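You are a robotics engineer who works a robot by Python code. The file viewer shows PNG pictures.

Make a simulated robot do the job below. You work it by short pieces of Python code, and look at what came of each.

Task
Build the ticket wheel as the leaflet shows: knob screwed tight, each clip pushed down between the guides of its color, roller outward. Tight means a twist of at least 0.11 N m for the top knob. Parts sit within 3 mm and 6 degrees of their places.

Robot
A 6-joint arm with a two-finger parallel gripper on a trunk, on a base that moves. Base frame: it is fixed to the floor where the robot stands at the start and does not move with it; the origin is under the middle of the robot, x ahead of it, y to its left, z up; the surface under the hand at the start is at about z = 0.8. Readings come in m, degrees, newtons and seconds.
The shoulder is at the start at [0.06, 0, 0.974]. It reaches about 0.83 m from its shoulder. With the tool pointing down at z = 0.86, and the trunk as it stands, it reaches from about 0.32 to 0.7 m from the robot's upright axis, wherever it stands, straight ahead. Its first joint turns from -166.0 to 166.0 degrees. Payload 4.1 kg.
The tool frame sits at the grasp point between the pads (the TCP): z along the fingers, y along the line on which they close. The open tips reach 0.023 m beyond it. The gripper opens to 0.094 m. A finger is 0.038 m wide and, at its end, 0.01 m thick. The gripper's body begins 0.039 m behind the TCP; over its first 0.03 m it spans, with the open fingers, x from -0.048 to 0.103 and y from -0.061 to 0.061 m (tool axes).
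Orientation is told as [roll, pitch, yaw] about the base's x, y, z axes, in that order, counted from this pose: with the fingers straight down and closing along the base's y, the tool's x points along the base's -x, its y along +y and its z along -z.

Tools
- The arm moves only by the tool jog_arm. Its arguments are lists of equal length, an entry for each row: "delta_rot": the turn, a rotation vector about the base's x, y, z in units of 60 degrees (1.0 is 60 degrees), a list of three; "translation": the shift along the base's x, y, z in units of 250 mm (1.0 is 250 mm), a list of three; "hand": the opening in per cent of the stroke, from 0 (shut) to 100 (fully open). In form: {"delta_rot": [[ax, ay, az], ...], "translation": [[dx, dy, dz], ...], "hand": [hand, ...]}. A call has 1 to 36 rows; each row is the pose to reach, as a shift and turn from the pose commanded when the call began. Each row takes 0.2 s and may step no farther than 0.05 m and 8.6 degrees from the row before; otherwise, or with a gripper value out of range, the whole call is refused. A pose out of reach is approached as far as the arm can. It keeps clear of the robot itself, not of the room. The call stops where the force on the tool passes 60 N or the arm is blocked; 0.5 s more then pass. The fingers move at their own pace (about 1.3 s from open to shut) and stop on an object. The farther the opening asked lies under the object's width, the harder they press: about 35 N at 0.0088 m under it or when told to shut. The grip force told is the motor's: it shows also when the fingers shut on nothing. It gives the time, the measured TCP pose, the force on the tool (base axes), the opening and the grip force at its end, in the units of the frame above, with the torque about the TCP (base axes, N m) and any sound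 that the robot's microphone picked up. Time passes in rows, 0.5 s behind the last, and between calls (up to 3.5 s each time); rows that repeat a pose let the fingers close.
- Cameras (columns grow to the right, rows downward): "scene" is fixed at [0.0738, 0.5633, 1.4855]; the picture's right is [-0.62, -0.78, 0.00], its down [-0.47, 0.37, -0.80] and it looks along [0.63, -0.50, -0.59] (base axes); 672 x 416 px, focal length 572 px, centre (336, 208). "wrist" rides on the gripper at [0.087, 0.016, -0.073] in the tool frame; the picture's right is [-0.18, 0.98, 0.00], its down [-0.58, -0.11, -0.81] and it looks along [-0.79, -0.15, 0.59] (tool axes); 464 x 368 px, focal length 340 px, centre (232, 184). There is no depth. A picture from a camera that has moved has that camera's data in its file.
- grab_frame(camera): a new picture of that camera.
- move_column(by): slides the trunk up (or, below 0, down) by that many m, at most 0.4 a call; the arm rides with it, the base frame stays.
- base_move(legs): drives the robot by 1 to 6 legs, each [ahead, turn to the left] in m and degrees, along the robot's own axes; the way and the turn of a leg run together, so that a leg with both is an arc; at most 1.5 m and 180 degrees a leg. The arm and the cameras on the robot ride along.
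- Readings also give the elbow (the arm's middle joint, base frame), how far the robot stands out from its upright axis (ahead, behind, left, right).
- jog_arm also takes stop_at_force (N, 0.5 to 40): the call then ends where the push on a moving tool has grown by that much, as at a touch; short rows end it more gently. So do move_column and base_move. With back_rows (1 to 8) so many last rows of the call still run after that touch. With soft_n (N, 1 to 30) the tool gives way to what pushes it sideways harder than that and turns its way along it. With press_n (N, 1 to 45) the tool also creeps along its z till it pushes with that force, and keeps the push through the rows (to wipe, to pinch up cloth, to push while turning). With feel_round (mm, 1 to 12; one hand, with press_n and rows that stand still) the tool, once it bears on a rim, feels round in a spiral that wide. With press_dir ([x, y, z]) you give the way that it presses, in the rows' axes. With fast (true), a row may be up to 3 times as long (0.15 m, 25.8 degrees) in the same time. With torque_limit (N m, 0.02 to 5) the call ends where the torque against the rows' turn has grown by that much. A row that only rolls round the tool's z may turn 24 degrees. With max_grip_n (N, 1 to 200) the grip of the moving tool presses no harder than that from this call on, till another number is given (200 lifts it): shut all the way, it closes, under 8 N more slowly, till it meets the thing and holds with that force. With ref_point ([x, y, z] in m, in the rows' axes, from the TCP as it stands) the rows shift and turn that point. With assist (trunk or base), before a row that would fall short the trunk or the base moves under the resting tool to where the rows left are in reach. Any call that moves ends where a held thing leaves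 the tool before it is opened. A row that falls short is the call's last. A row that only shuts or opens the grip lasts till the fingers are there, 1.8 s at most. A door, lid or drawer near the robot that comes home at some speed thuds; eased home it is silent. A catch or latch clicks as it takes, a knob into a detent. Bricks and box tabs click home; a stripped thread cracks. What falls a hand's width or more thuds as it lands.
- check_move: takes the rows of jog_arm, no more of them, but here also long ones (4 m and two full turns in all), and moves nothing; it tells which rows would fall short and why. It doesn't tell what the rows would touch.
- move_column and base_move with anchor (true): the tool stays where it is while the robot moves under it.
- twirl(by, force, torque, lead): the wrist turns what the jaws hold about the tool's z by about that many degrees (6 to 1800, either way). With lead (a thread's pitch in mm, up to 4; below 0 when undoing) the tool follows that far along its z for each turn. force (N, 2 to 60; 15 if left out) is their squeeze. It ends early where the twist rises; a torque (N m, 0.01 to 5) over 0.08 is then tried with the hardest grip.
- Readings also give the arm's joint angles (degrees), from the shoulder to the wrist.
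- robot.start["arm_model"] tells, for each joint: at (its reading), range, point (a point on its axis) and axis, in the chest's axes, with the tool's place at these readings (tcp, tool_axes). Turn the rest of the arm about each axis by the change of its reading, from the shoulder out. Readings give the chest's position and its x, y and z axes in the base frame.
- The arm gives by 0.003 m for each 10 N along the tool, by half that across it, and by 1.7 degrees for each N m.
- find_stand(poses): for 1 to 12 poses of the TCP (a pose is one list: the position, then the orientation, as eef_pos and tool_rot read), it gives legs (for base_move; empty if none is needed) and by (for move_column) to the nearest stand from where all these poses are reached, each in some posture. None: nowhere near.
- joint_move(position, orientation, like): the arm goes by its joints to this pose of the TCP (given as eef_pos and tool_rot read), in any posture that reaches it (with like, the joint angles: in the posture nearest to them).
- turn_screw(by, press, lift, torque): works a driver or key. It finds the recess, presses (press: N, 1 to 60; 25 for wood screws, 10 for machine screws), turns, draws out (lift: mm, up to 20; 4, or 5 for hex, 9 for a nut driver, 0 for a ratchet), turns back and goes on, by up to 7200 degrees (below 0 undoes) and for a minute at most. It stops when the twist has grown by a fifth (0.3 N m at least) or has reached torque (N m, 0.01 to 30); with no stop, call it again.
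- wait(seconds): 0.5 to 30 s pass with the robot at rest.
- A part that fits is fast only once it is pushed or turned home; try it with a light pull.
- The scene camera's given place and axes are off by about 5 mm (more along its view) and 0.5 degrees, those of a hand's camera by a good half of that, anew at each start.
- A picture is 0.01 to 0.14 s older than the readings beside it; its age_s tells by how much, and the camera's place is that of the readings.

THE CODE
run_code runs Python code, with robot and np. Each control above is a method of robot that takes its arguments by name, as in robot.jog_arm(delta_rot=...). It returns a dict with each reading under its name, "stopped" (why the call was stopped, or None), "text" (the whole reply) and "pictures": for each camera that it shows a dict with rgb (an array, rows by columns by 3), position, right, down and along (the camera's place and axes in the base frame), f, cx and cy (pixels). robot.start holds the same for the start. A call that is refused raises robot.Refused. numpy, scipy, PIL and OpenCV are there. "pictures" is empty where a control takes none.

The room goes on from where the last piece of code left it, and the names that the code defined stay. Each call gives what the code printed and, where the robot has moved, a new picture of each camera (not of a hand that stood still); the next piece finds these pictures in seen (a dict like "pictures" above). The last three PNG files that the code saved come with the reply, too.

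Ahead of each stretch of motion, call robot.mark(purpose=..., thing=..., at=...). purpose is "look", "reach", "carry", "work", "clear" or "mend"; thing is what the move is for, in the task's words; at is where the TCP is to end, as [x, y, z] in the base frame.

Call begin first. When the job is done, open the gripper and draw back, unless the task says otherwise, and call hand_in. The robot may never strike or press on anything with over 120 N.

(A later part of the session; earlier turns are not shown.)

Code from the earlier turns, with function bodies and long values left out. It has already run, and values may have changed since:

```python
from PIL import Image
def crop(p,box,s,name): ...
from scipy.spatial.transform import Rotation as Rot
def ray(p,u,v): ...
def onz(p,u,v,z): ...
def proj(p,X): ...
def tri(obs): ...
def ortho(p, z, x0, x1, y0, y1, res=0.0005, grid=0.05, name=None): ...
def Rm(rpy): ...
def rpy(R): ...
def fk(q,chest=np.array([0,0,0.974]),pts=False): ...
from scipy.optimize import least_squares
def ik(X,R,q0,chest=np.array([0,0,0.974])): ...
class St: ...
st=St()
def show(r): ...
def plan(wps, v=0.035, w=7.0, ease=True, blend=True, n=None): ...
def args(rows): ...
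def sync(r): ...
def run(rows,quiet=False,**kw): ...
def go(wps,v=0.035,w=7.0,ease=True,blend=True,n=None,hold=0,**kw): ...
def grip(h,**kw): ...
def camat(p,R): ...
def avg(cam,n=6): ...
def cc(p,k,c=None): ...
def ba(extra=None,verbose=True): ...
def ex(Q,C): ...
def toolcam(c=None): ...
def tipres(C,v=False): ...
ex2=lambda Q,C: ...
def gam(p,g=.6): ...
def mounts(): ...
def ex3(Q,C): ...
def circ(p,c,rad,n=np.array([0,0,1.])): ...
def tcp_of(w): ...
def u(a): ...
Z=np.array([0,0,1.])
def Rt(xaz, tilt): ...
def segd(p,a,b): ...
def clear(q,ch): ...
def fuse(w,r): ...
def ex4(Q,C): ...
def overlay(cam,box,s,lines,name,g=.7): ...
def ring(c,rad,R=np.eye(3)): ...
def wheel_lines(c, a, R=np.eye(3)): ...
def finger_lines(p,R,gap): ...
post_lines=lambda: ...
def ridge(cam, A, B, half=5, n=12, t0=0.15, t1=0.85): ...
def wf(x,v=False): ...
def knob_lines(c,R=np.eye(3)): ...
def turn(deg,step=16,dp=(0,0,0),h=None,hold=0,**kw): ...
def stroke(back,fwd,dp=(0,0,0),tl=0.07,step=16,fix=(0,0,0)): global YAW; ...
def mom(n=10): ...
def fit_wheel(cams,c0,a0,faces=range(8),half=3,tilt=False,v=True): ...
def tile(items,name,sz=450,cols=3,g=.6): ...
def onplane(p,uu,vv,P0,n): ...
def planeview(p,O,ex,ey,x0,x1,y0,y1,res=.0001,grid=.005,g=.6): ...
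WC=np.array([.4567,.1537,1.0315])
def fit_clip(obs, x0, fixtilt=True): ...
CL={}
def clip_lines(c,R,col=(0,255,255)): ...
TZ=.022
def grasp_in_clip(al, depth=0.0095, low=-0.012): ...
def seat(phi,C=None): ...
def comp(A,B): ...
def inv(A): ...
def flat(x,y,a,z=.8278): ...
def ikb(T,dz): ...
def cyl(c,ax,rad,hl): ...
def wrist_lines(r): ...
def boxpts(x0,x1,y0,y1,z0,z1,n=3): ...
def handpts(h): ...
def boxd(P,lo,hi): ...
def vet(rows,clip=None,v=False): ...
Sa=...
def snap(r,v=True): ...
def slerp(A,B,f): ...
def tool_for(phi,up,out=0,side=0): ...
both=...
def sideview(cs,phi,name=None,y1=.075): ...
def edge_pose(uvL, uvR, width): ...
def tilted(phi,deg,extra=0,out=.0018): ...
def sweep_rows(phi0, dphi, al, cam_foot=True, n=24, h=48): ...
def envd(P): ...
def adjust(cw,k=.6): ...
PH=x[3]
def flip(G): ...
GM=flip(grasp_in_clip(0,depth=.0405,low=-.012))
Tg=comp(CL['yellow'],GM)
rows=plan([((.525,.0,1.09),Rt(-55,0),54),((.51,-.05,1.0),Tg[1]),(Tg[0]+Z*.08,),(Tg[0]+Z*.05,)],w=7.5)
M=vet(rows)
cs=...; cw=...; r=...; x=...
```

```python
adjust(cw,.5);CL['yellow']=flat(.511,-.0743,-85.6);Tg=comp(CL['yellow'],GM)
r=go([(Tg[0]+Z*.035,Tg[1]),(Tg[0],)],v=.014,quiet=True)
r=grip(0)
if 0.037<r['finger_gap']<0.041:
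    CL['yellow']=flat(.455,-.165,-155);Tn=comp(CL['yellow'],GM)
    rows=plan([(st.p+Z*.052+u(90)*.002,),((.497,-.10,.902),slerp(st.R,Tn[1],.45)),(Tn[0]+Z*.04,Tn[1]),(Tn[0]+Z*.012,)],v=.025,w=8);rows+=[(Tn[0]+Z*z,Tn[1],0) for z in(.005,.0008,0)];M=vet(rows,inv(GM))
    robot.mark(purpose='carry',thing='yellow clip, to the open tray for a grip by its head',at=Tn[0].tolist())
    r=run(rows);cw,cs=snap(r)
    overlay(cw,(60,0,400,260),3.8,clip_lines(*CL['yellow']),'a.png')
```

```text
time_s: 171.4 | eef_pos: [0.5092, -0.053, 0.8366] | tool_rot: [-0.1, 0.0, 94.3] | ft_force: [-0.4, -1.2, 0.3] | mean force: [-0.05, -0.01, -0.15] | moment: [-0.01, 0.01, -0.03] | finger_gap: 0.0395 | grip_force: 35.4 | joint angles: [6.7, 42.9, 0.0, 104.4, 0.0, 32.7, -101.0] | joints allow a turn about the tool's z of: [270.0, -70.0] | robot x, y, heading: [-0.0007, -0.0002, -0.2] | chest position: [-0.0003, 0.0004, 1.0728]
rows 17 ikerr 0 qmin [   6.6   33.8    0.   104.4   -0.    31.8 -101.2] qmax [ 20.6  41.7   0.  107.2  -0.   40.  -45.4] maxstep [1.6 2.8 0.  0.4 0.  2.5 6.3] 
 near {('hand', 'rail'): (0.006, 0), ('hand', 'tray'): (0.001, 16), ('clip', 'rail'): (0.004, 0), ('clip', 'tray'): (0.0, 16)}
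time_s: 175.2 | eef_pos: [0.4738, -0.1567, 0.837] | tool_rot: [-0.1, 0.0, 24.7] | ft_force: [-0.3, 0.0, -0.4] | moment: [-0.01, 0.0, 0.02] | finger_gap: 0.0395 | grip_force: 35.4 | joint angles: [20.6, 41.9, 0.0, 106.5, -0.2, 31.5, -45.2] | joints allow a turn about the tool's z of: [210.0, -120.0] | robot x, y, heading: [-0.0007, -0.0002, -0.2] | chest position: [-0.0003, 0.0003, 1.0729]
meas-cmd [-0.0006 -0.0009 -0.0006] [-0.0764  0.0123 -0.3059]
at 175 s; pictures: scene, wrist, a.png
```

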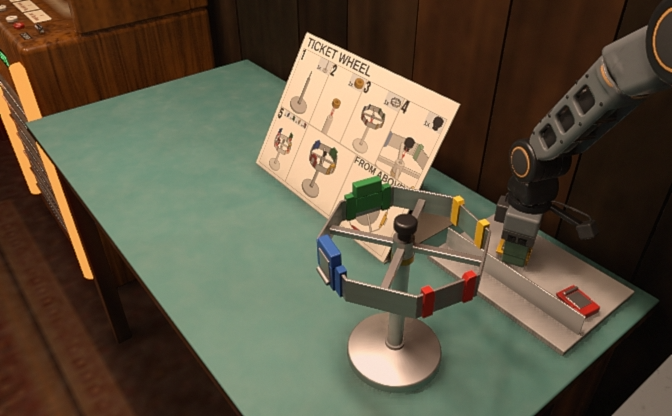

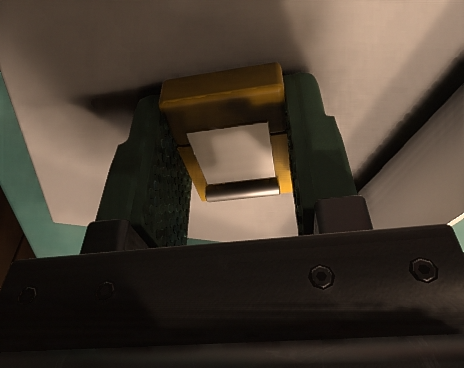

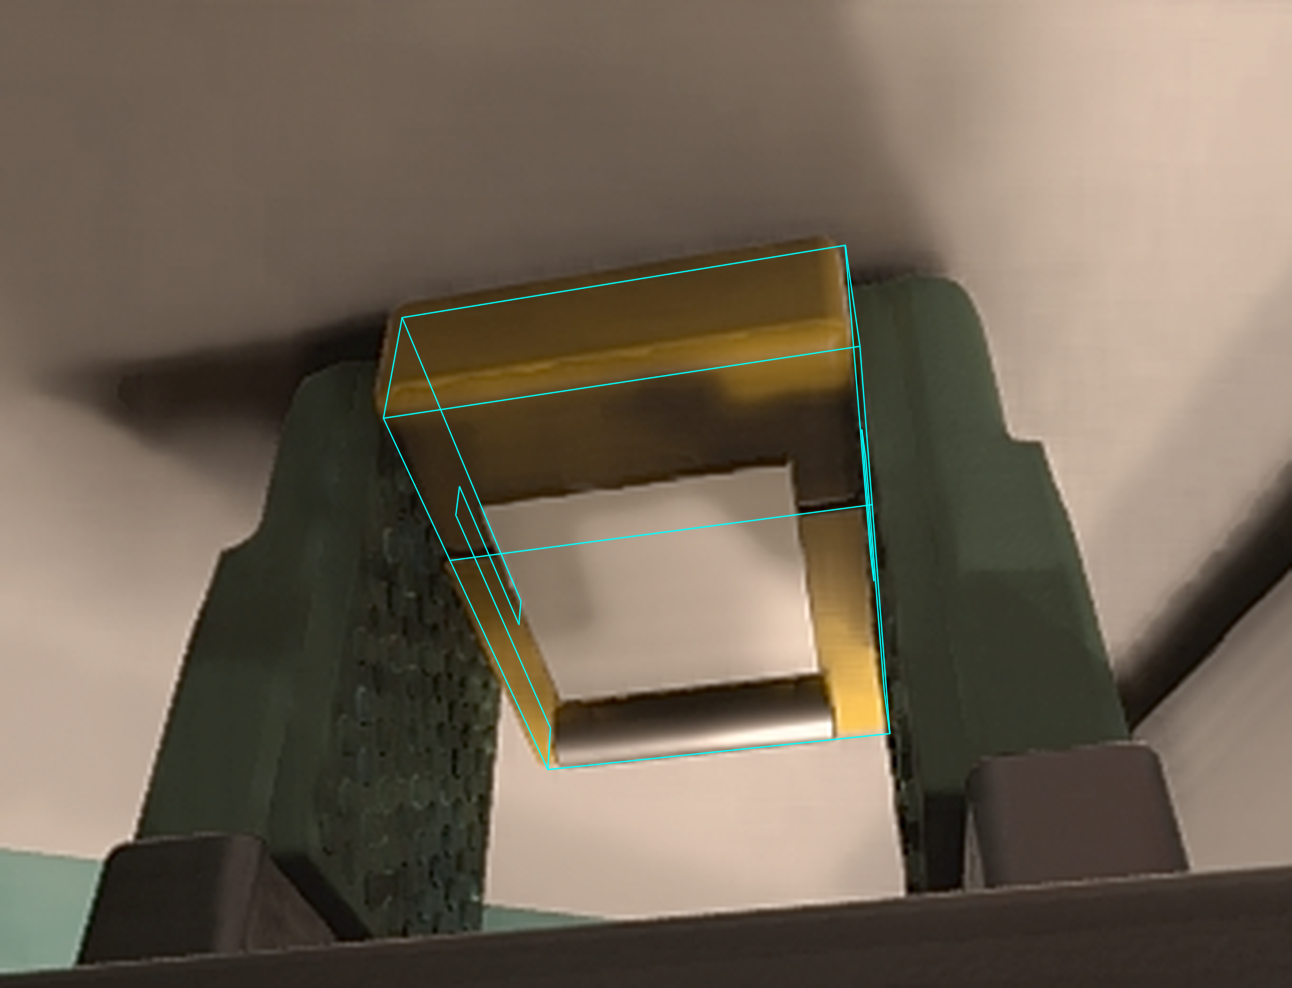

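```python
GR=flip(grasp_in_clip(0,depth=.010,low=-.012));Tg=comp(CL['yellow'],GR)
robot.mark(purpose='reach',thing='yellow clip, by its head',at=Tg[0].tolist())
r=grip(51,quiet=True)
r=go([(Tg[0],Tg[1])],v=.012,quiet=True)
r=grip(0);cw,cs=snap(r);cwg3=cw
overlay(cw,(60,0,400,260),3.8,clip_lines(*comp((cw['tcp'],cw['R']),inv(GR)))+finger_lines(cw['tcp'],cw['R'],r['finger_gap']),'a.png',g=.5)
cs=cc(avg('scene',12),'s')
def fit_wheel2(cs,a0,faces,half=3.5,x0=(0,0)):
    # hub fixed on the pin (small slack), tilt and turn free
    x=np.r_[0,0,a0,x0];rc=.1/np.cos(np.pi/8);O=np.r_[WC[:2],1.016]
    def cor(x,k): return O+[x[0],x[1],0]+Rot.from_rotvec([x[3],x[4],0]).as_matrix()@(u(x[2]-22.5+45*k)*rc+Z*.016)
    for it in range(3):
        D=[(k,ridge(cs,cor(x,k),cor(x,k+1),half=half,n=8,t0=.36 if k%2==0 else .15,t1=.64 if k%2==0 else .85)) for k in faces];D=[d for d in D if len(d[1])]
        def f(y,sp=False):
            res=[]
            for k,pts in D:
                a,b=proj(cs,[cor(y,k),cor(y,k+1)]);d=(b-a)/np.linalg.norm(b-a);res.append(((pts-a)@np.array([-d[1],d[0]])))
            if sp: return {k:(len(e),round(float(np.median(e)),2)) for (k,_),e in zip(D,res)}
            return np.r_[np.concatenate(res)/.5,y[:2]/.0004]
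        s=least_squares(f,x,x_scale=[1e-3]*2+[1,.01,.01],loss='soft_l1');x=s.x
    print('wheel',x[:3],np.degrees(x[3:]),f(x,True));return x
fit_wheel2(cc(Sa,'s'),-100.4,(0,1,3,5,6,7))
x=fit_wheel2(cs,PH,(0,1,3,5,6,7));fit_wheel2(cs,PH,(0,1,5,6,7))
Rq=Rot.from_rotvec([x[3],x[4],0]).as_matrix()
overlay(cs,(310,160,500,330),7,wheel_lines(np.r_[WC[:2]+x[:2],1.016]-Rq@Z*.018,x[2],Rq),'b.png')
```

```text
time_s: 178.6 | eef_pos: [0.4476, -0.1676, 0.8378] | tool_rot: [-0.1, 0.0, 24.7] | ft_force: [-0.6, 0.5, 0.7] | mean force: [0.08, -0.11, 0.14] | moment: [0.01, -0.01, -0.02] | finger_gap: 0.0388 | grip_force: 34.4 | joint angles: [23.5, 39.6, 0.0, 111.5, -0.1, 28.9, -48.2] | joints allow a turn about the tool's z of: [220.0, -120.0] | robot x, y, heading: [-0.0007, -0.0002, -0.2] | chest position: [-0.0003, 0.0003, 1.0728]
meas-cmd [0.0002 0.0005 0.    ] [-0.0176 -0.0525 -0.339 ]
wheel [   0.0003    0.0001 -100.2846] [ 0.0087 -0.092 ] {0: (8, -0.07), 1: (5, 0.06), 3: (4, 0.01), 5: (8, 0.03), 6: (7, -0.09), 7: (4, 0.11)}
wheel [   0.0007    0.0001 -103.7178] [-0.679   0.9512] {0: (8, 0.05), 1: (6, -0.01), 3: (4, -0.0), 5: (8, 0.01), 6: (7, -0.08)}
wheel [   0.0004    0.0001 -104.0402] [-0.7075  1.1493] {0: (8, -0.03), 1: (5, 0.13), 5: (8, -0.01), 6: (8, -0.04)}
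at 179 s; pictures: scene, wrist, a.png, b.png
```

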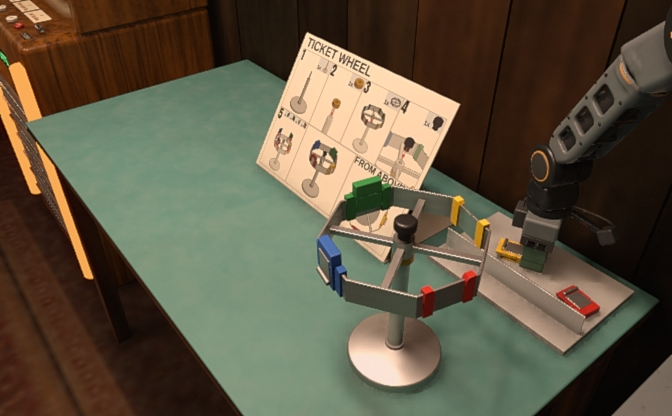

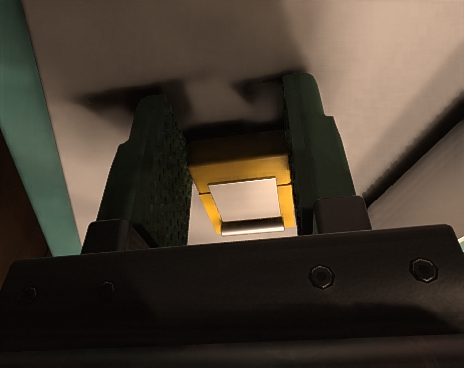

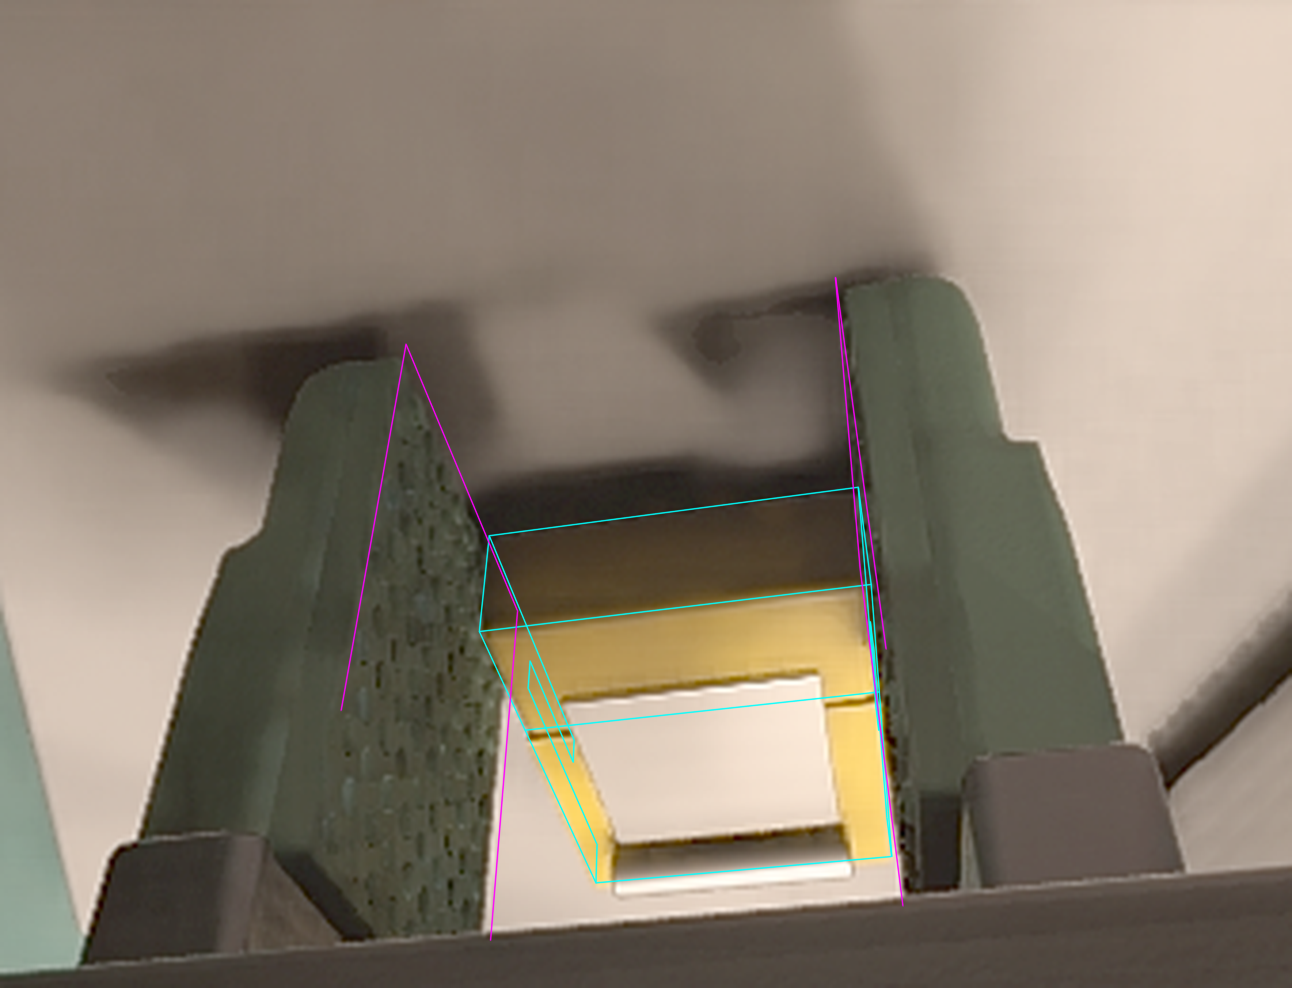

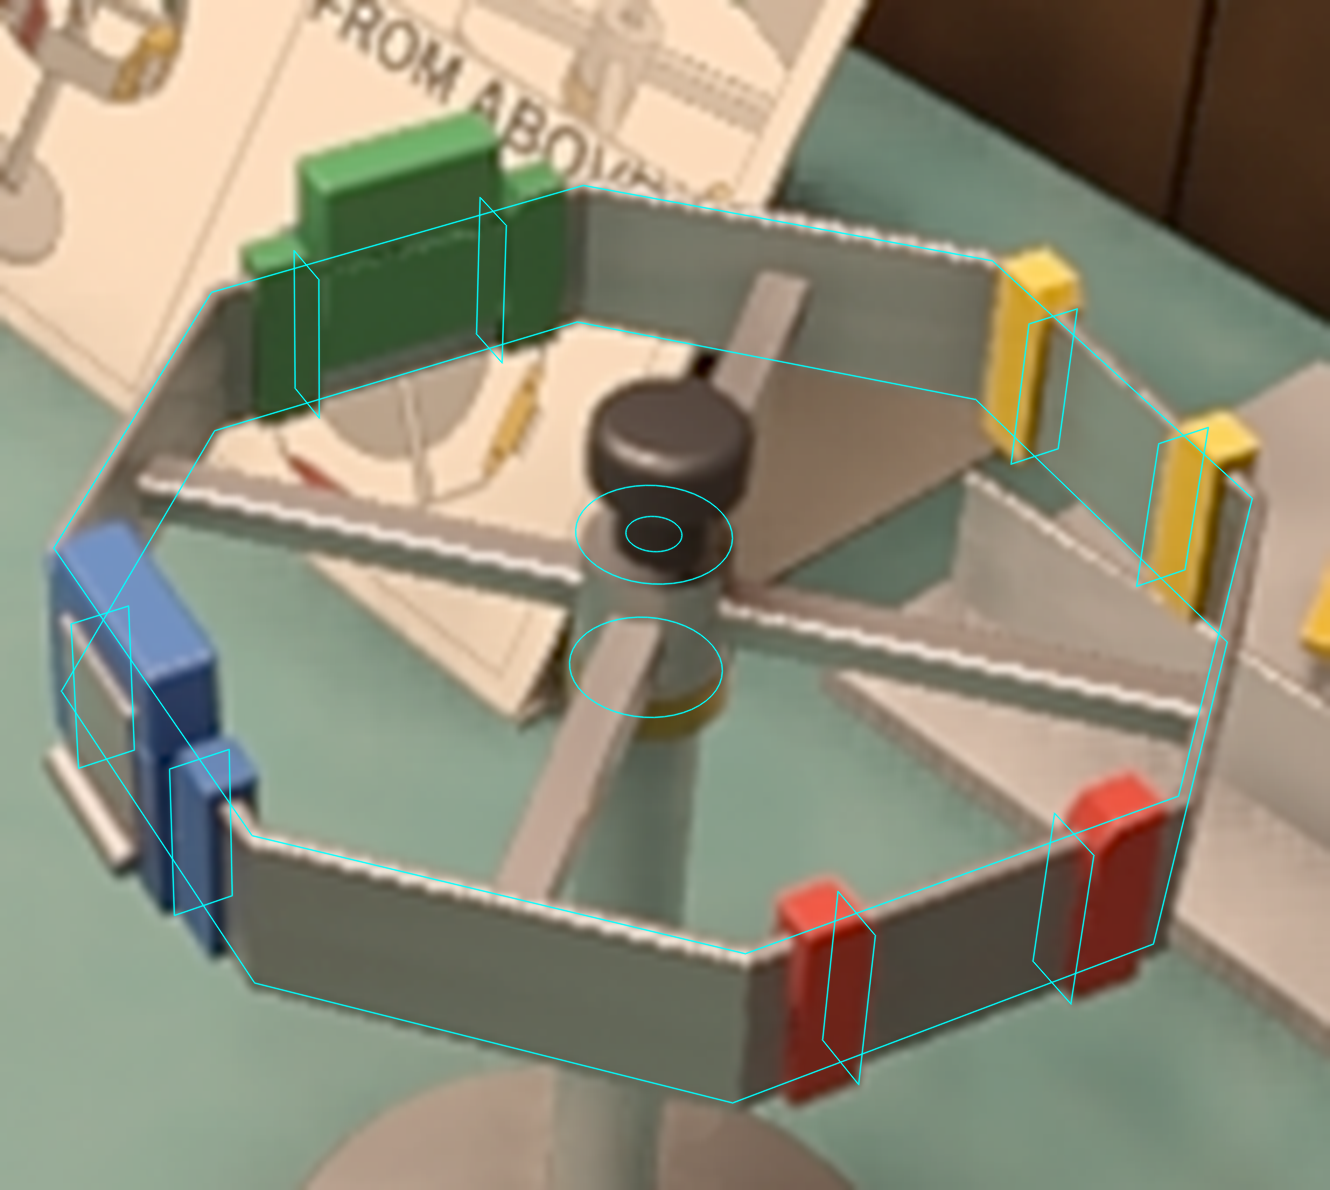

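```python
adjust(cw,.5);IH=inv(GR);PH=-103.75;WT=np.radians([-.68,.95,0]);WD=np.array([.0003,0,0])
def tool_for(phi,up,out=0,side=0,k=1):
    c,R=seat(phi);Q=Rot.from_rotvec(WT*k).as_matrix();O=np.r_[WC[:2],1.016]
    c=c+Z*up+u(phi)*out+u(phi+90)*side;return comp((O+WD+Q@(c-O),Q@R),inv(IH))
Tp=tool_for(PH,.046,.002);R_=st.R
def via(a0,a1,b0,b1,fa,fb): return Rt(a0+(a1-a0)*fa,b0+(b1-b0)*fb)
rows=plan([(st.p+Z*.03,via(-155,PH-180,0,90,.03,0)),((.445,-.135,.96),via(-155,PH-180,0,90,.42,.25)),((.435,-.03,1.09),via(-155,PH-180,0,90,.9,.85)),(Tp[0]+Z*.012+u(PH)*.006,Tp[1]),(Tp[0],)],w=7.8);M=vet(rows,IH)
if all(v[0]>.005 or v[1]<3 or v[1]>len(rows)-5 for v in M.values()):
    robot.mark(purpose='carry',thing='yellow clip to the yellow guides',at=tool_for(PH,0)[0].tolist())
    r=run(rows+rows[-1:]);cw,cs=snap(r);both(cw,cs);sideview(cs,PH,'c.png')
```

```text
rows 23 ikerr 0 qmin [ 20.6  16.6   0.   95.5  -1.8  30.6 -46.9] qmax [ 28.3  37.7   0.  126.8  82.7  98.7  39.3] maxstep [2.3 3.4 0.  6.6 9.1 6.2 8.7] 
 near {('hand', 'tray'): (0.012, 0), ('clip', 'tray'): (0.012, 0), ('arm', 'wall'): (0.02, 15), ('clip', 'wheel'): (0.0, 21)}
time_s: 183.6 | eef_pos: [0.4299, 0.0385, 1.1038] | tool_rot: [-36.0, 88.9, -139.3] | ft_force: [-0.1, 0.4, -0.1] | moment: [0.01, 0.03, 0.01] | finger_gap: 0.0388 | grip_force: 34.9 | joint angles: [22.0, 17.7, 0.0, 126.9, 82.5, 94.2, 35.8] | joints allow a turn about the tool's z of: [130.0, -200.0] | robot x, y, heading: [-0.0007, -0.0002, -0.2] | chest position: [-0.0002, 0.0004, 1.0728]
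meas-cmd [-0.0012  0.0007 -0.0008] [ 0.0018 -0.0797  0.3072]
at 184 s; pictures: scene, wrist, a.png, b.png, c.png
```

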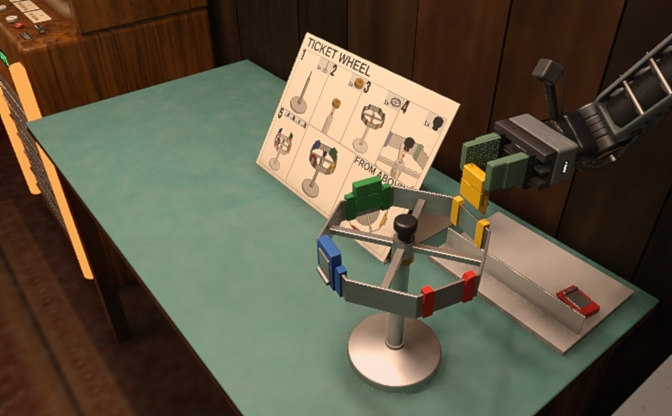

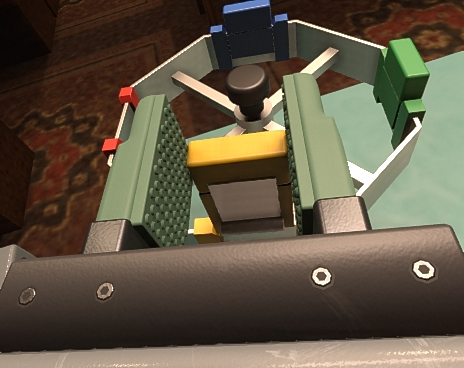

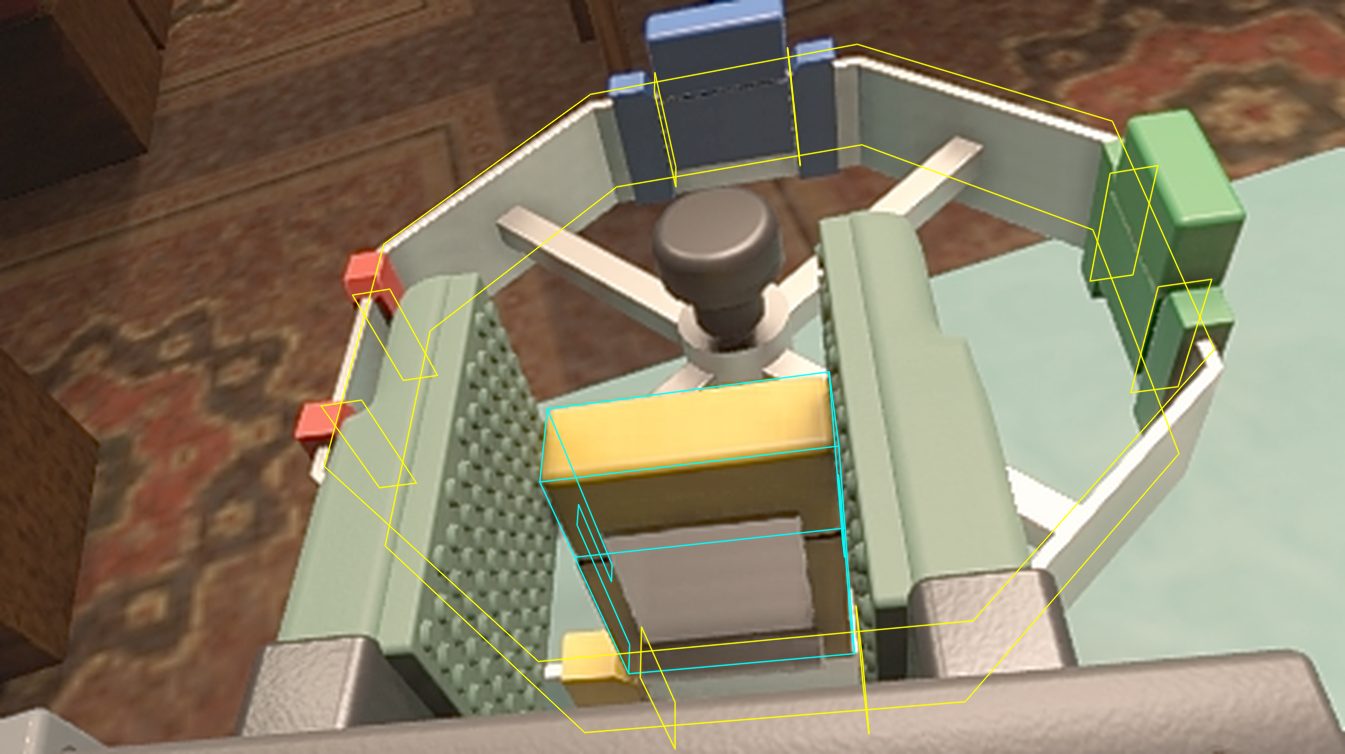

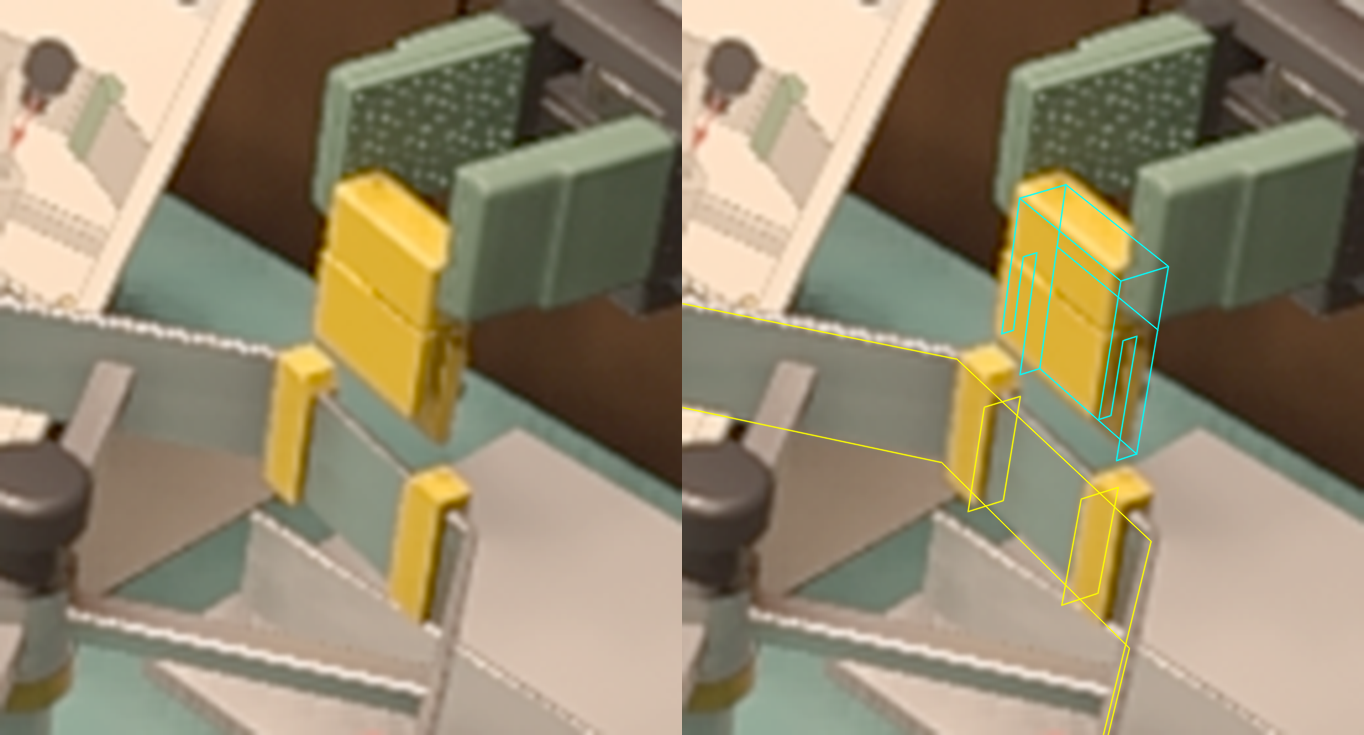

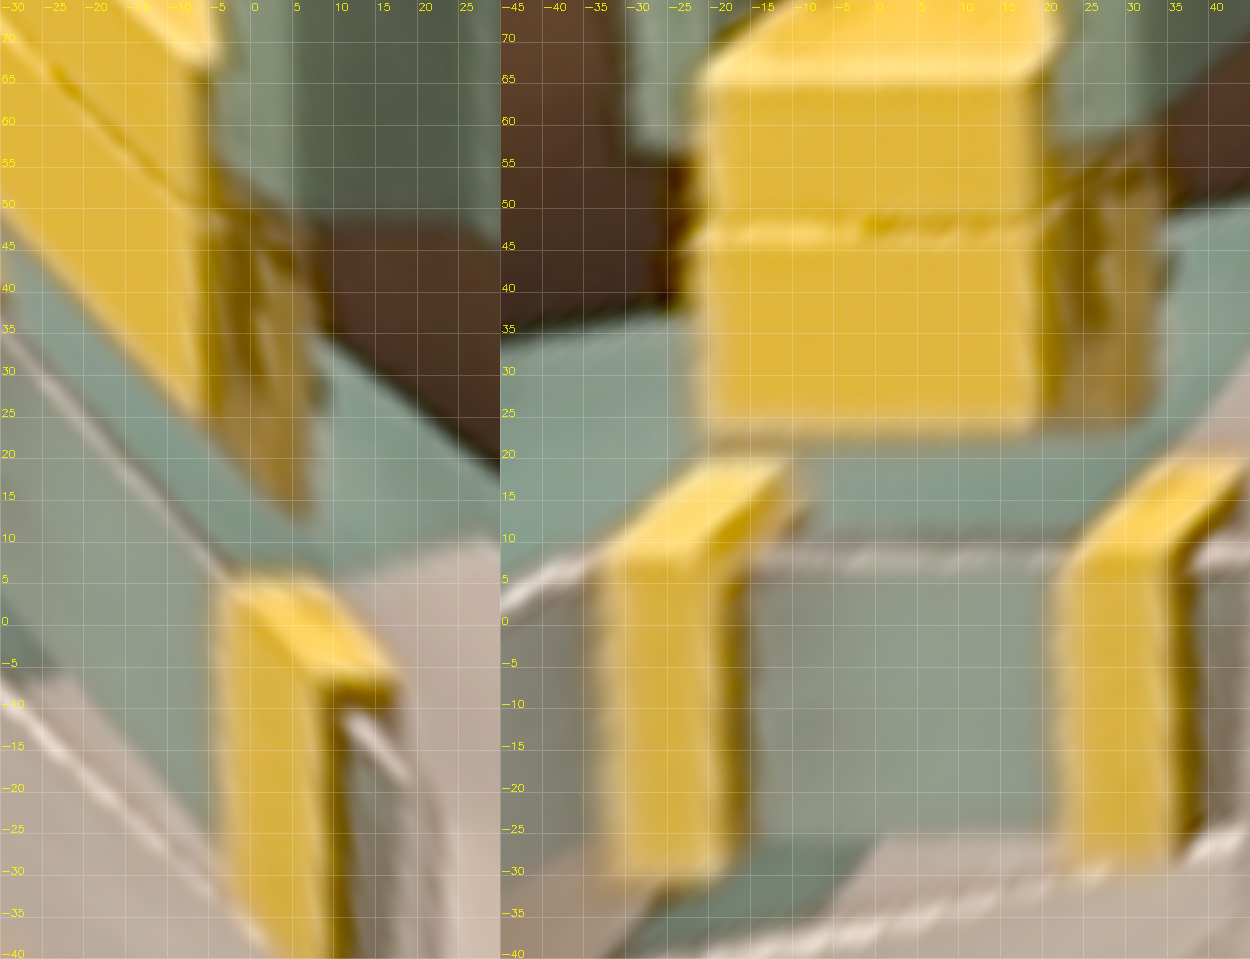

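```python
C=comp((cw['tcp'],cw['R']),IH)
for uv in((563,680),(563,634)):
    X=onz(cw,uv[0]/2.9,uv[1]/2.9,1.039);e=C[1].T@(X-C[0])*1000;print(e)
side=np.clip((abs(e[0])-33.3)*.001*-1*.7,-.001,.001);print('side',side)
robot.mark(purpose='work',thing='yellow clip, push it home',at=tool_for(PH,0,.002)[0].tolist())
r=go([tool_for(PH,.028,.0022,side),tool_for(PH,.012,.002,side),tool_for(PH,.001,.002,side),tool_for(PH,-.0055,.0026,side,k=0)],v=.005,stop_at_force=7,hold=2)
cw,cs=snap(r);sideview(cs,PH,'b.png',y1=.06)
crop(gam(cw),(0,0,464,260),2.9,'a.png')
```

```text
[ 32.7292  -0.886  -56.7233]
[ 33.3552 -10.5872 -56.5841]
side -3.864236382134791e-05
time_s: 186.8 | eef_pos: [0.4269, 0.0384, 1.054] | tool_rot: [134.5, 89.7, 30.9] | ft_force: [0.4, 1.3, 2.1] | mean force: [0.84, 1.71, 2.67] | moment: [0.18, 0.03, -0.04] | finger_gap: 0.0388 | grip_force: 34.7 | joint angles: [22.5, 26.1, 0.0, 127.4, 82.2, 94.1, 26.1] | joints allow a turn about the tool's z of: [140.0, -190.0] | robot x, y, heading: [-0.0007, -0.0002, -0.2] | chest position: [-0.0003, 0.0005, 1.0729]
meas-cmd [-0.0025  0.0015  0.0021] [ 0.1592 -0.2219  0.1351]
at 187 s; pictures: scene, wrist, b.png, a.png
```

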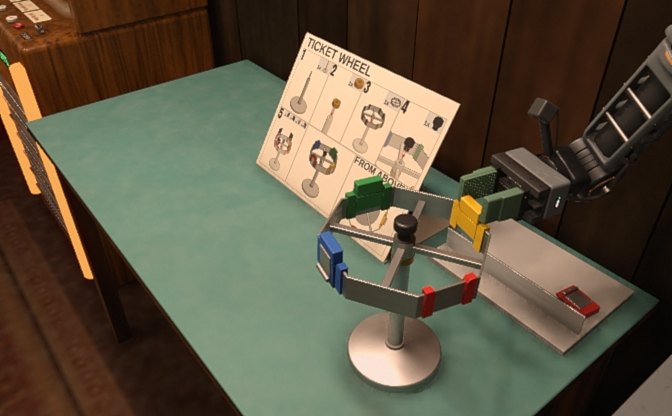

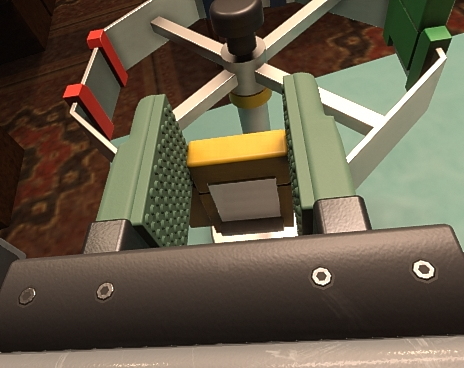

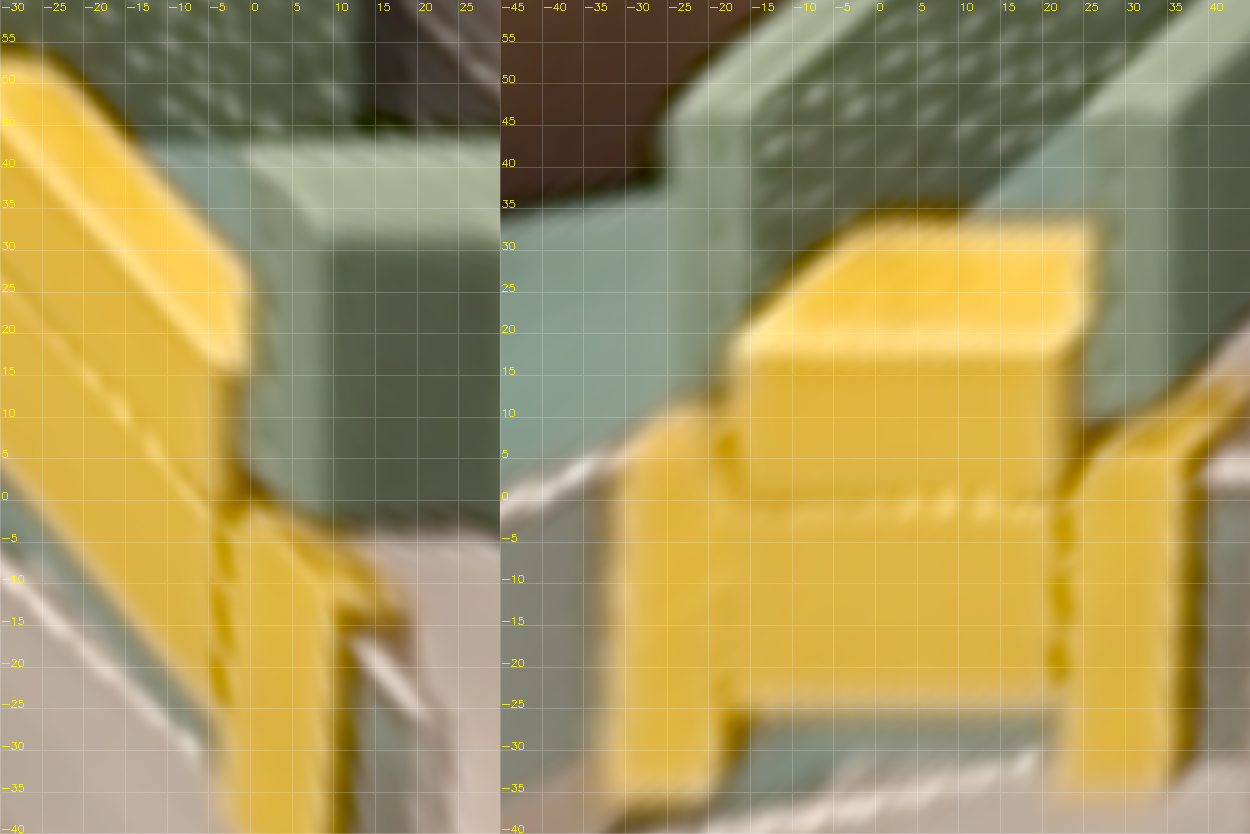

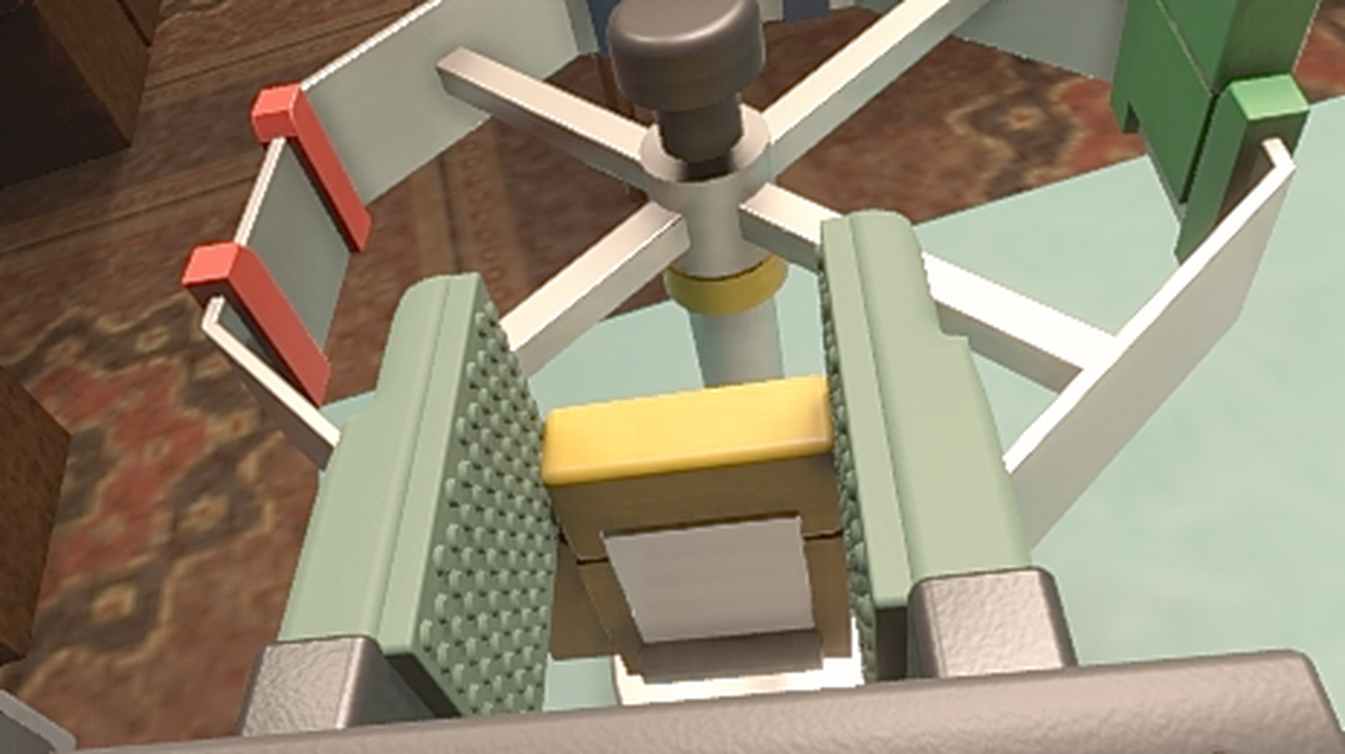

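```python
r=go([tool_for(PH,-.008,.0026,0,k=0)],n=2)
st.p=st.p+np.array([-.0012,.0006,0]);st.R=Rot.from_rotvec(np.radians([0,-.1,.2])).as_matrix()@st.R
PH=-104.3
robot.mark(purpose='clear',thing='yellow clip',at=tool_for(PH,0,.002)[0].tolist())
r=go([tool_for(PH,-.0003,.0016,0,k=0)],n=2,quiet=True);r=grip(48)
def sweep_rows(phi0,dphi,al,cam_foot=True,n=24,h=48,zc=1.0412):
    rows=[];S=seat(phi0);p0=S[1].T@(st.p-S[0]);R0_=S[1].T@st.R;sg=1 if cam_foot else -1
    off=np.array([.019*sg,0,TZ]);c0=p0+R0_@off;b0=90-al
    t=np.linspace(0,1,n+1)[1:];sm=lambda x:(lambda y:y*y*(3-2*y))(np.clip(x,0,1))
    for x in t:
        fb=.5*sm(x/.85)+.5*min(x/.85,1);fp=sm((x-.05)/.95)
        R=Rot.from_rotvec([np.radians(b0*fb),0,0]).as_matrix()@R0_
        c=c0+np.array([-c0[0]*fb,.02*fb,(zc-S[0][2]-c0[2])*min(1,x*8)])
        p,RR=comp(seat(phi0+dphi*fp),(c-R@off,R));rows.append((p,RR,h))
    return rows
rows=sweep_rows(PH,92,0,cam_foot=False,n=25);vet(rows);print([round(float((p+handpts(48)@R.T)[:54,2].min()),4) for p,R,h in rows])
robot.mark(purpose='work',thing='wheel, spin the red guides round',at=rows[-1][0].tolist())
r=run(rows)
cw,cs=snap(r)
crop(gam(cs,.7),(310,160,500,330),7,'b.png');crop(gam(cw),(0,0,464,260),2.9,'a.png')
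```

```text
time_s: 187.5 | eef_pos: [0.4276, 0.0373, 1.0524] | tool_rot: [148.9, 89.4, 45.1] | ft_force: [0.8, 2.2, 9.7] | moment: [0.31, -0.04, -0.1] | finger_gap: 0.0388 | grip_force: 34.6 | joint angles: [22.5, 26.6, 0.0, 127.4, 82.4, 94.3, 25.5] | joints allow a turn about the tool's z of: [140.0, -190.0] | robot x, y, heading: [-0.0007, -0.0002, -0.2] | chest position: [-0.0006, 0.0006, 1.073]
time_s: 189.1 | eef_pos: [0.4282, 0.0381, 1.0553] | tool_rot: [84.5, 89.7, -19.6] | ft_force: [1.0, -0.3, 0.3] | mean force: [0.22, 0.26, 0.19] | moment: [-0.01, 0.03, 0.02] | finger_gap: 0.0446 | grip_force: 0.1 | joint angles: [22.4, 25.3, 0.0, 127.8, 82.7, 93.7, 26.3] | joints allow a turn about the tool's z of: [140.0, -190.0] | robot x, y, heading: [-0.0007, -0.0002, -0.2] | chest position: [-0.0003, 0.0003, 1.0728]
rows 25 ikerr 0 qmin [-15.1  19.5   0.   80.6  -0.   68.5  27.4] qmax [ 22.3  30.3   0.  128.   81.8  91.7  50.7] maxstep [2.7 1.6 0.  4.9 5.7 2.8 3.1] 
 near {('hand', 'wheel'): (0.0, 0)}
[1.0391, 1.04, 1.0409, 1.041, 1.0409, 1.0408, 1.0408, 1.0407, 1.0406, 1.0405, 1.0405, 1.0404, 1.0404, 1.0403, 1.0403, 1.0402, 1.0402, 1.0402, 1.0402, 1.0402, 1.0402, 1.0402, 1.0402, 1.0402, 1.0402]
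time_s: 194.4 | eef_pos: [0.5528, 0.1318, 1.0622] | tool_rot: [0.0, -0.1, -12.4] | ft_force: [0.0, 1.2, -0.7] | moment: [-0.03, -0.01, -0.02] | finger_gap: 0.0446 | grip_force: 0.0 | joint angles: [-15.1, 29.3, 0.0, 82.1, -0.1, 68.7, 27.5] | joints allow a turn about the tool's z of: [140.0, -200.0] | robot x, y, heading: [-0.0007, -0.0002, -0.2] | chest position: [-0.0003, 0.0004, 1.0728]
meas-cmd [-0.0001 -0.0004 -0.0011] [-0.0438 -0.0511 -0.0616]
at 194 s; pictures: scene, wrist, b.png, a.png
```

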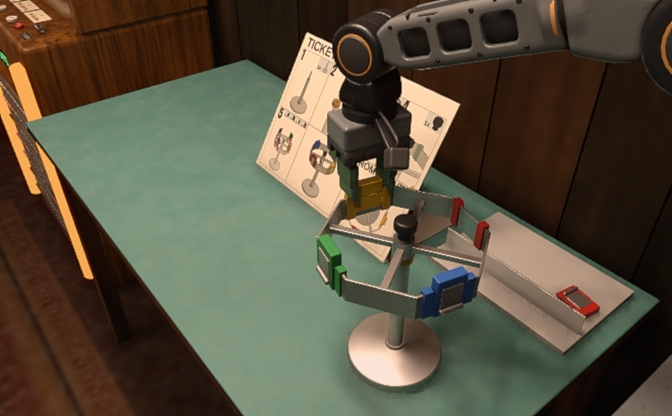

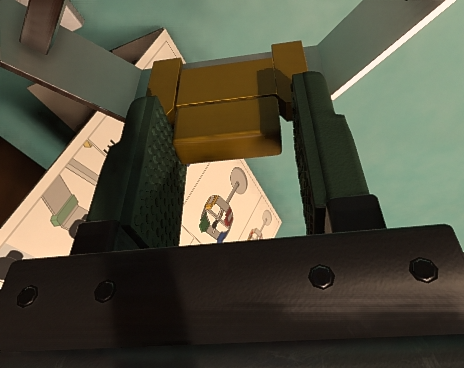

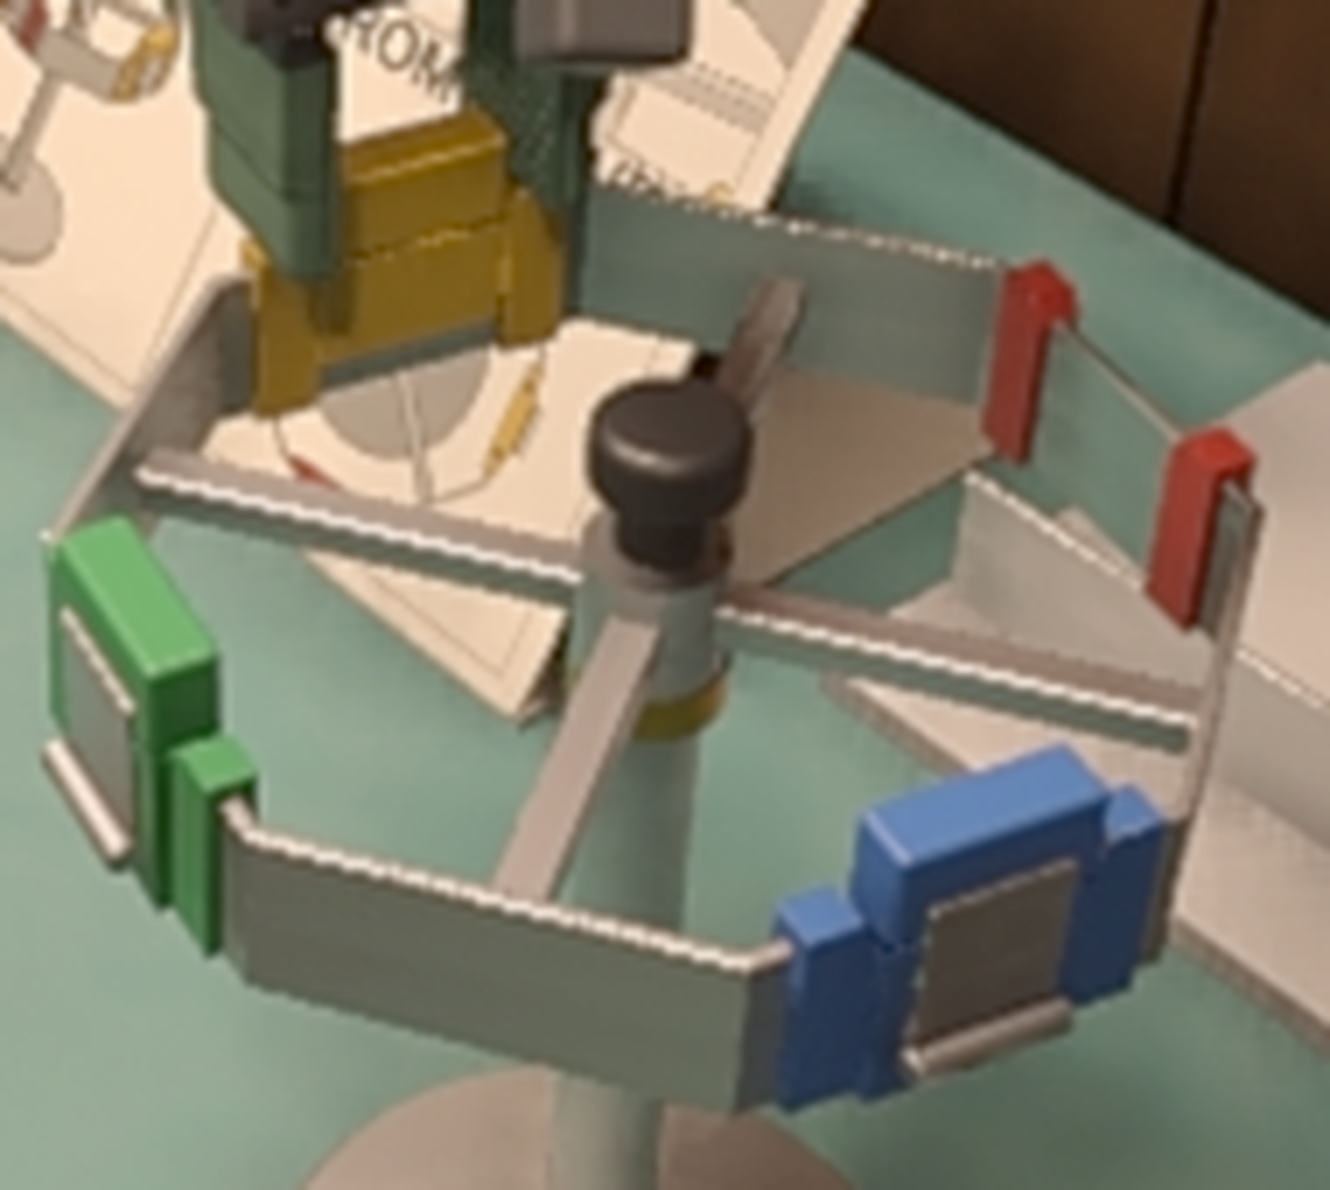

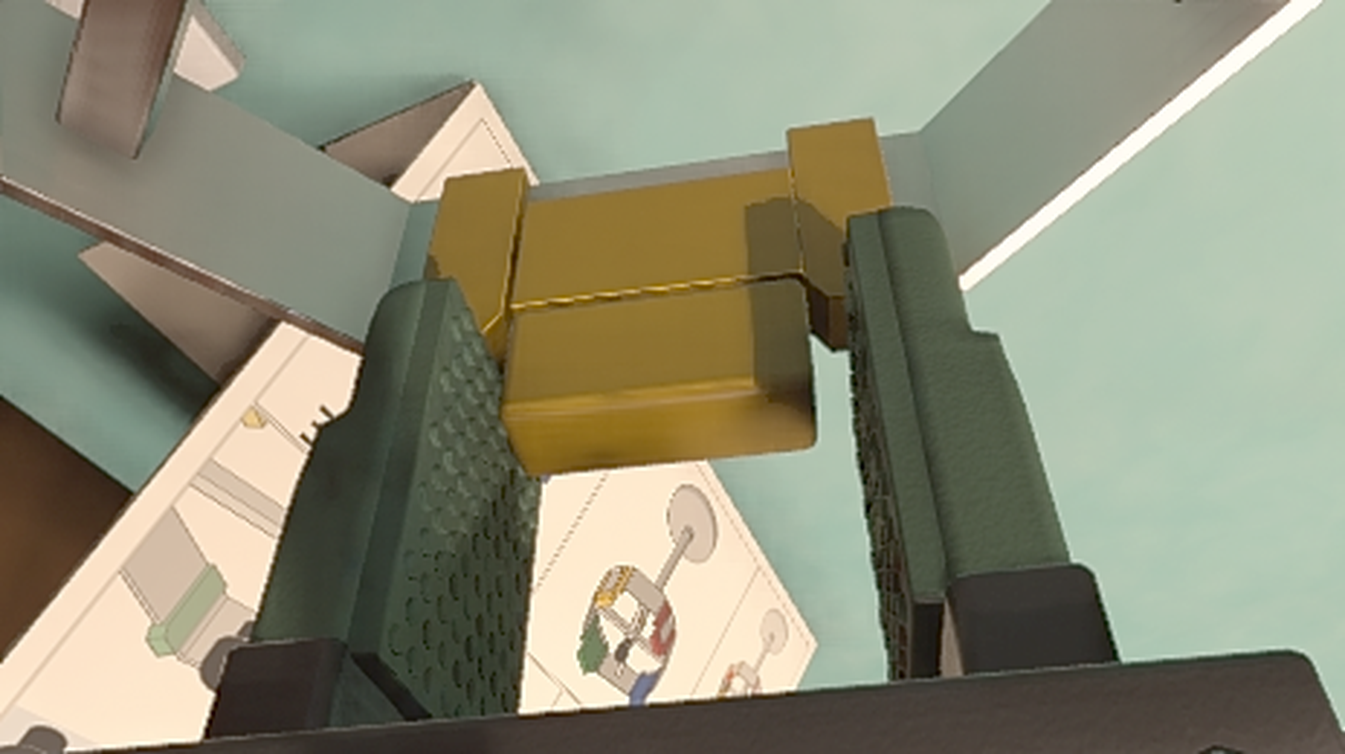

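```python
Image.fromarray(planeview(cw,WC+u(-14)*(.1-.0058),u(-104),Z,-.045,.045,-.042,.03,res=.0001,grid=.002,g=.6)).save('c.png')
adjust(cw,.5)
GR=flip(grasp_in_clip(-8,depth=.009,low=-.0125));CL['red']=flat(.3111,-.1268,170.2);Tg=comp(CL['red'],GR);print(Tg[0])
robot.mark(purpose='clear',thing='yellow clip',at=(st.p+Z*.03).tolist())
r=go([(st.p+Z*.03-u(78)*.002,None,52)],v=.015,quiet=True)
rows=plan([((.48,.0,1.095),Rt(169,0),52),((.33,-.115,.98),Tg[1]),(Tg[0]+Z*.075,),(Tg[0]+Z*.05,)],w=7.5);M=vet(rows)
ck=robot.check_move(**args(rows+[(Tg[0],Tg[1],52)]))['text'];print(ck)
if all(v[0]>.005 for v in M.values()) and 'every row' in ck:
    robot.mark(purpose='reach',thing='red clip',at=Tg[0].tolist())
    r=run(rows+rows[-1:]);cw,cs=snap(r)
    rail=[(np.array([[.295,y,.8545],[.572,y,.8545]]),(255,255,0)) for y in(-.080,-.083)]+[(np.array([[.295,-.083,.8545],[.295,-.083,.8135],[.572,-.083,.8135]]),(255,255,0))]
    overlay(cw,(100,0,464,260),3.7,clip_lines(*CL['red'])+rail,'a.png')
    x=fit_wheel2(cs,-104,(0,1,3,5,7))
```

```text
[ 0.3031 -0.1254  0.8397]
rows 16 ikerr 0 qmin [-13.9   4.7   0.   81.6  -4.3  31.3 -12.6] qmax [ 25.9  26.1   0.  138.7   0.2  72.3  26.2] maxstep [3.8 4.  0.  5.5 0.9 6.5 3.9] 
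 near {('hand', 'wheel'): (0.014, 5), ('hand', 'rail'): (0.012, 15)}
every row is in reach
time_s: 199.6 | eef_pos: [0.3038, -0.1258, 0.8903] | tool_rot: [0.3, 7.9, -9.5] | ft_force: [-0.4, 0.5, 0.0] | moment: [0.0, 0.0, 0.03] | finger_gap: 0.0488 | grip_force: 0.1 | joint angles: [26.0, 17.8, 0.0, 138.7, -3.9, 31.1, -13.1] | joints allow a turn about the tool's z of: [180.0, -160.0] | robot x, y, heading: [-0.0007, -0.0002, -0.2] | chest position: [-0.0005, 0.0004, 1.0729]
meas-cmd [ 0.0003 -0.0003  0.0008] [ 0.2846 -0.1862  0.268 ]
wheel [   0.0003    0.0002 -103.5612] [ 0.2502 -0.7689] {0: (8, 0.03), 1: (5, 0.05), 3: (4, 0.19), 5: (8, 0.02)}
at 200 s; pictures: scene, wrist, c.png, a.png
```

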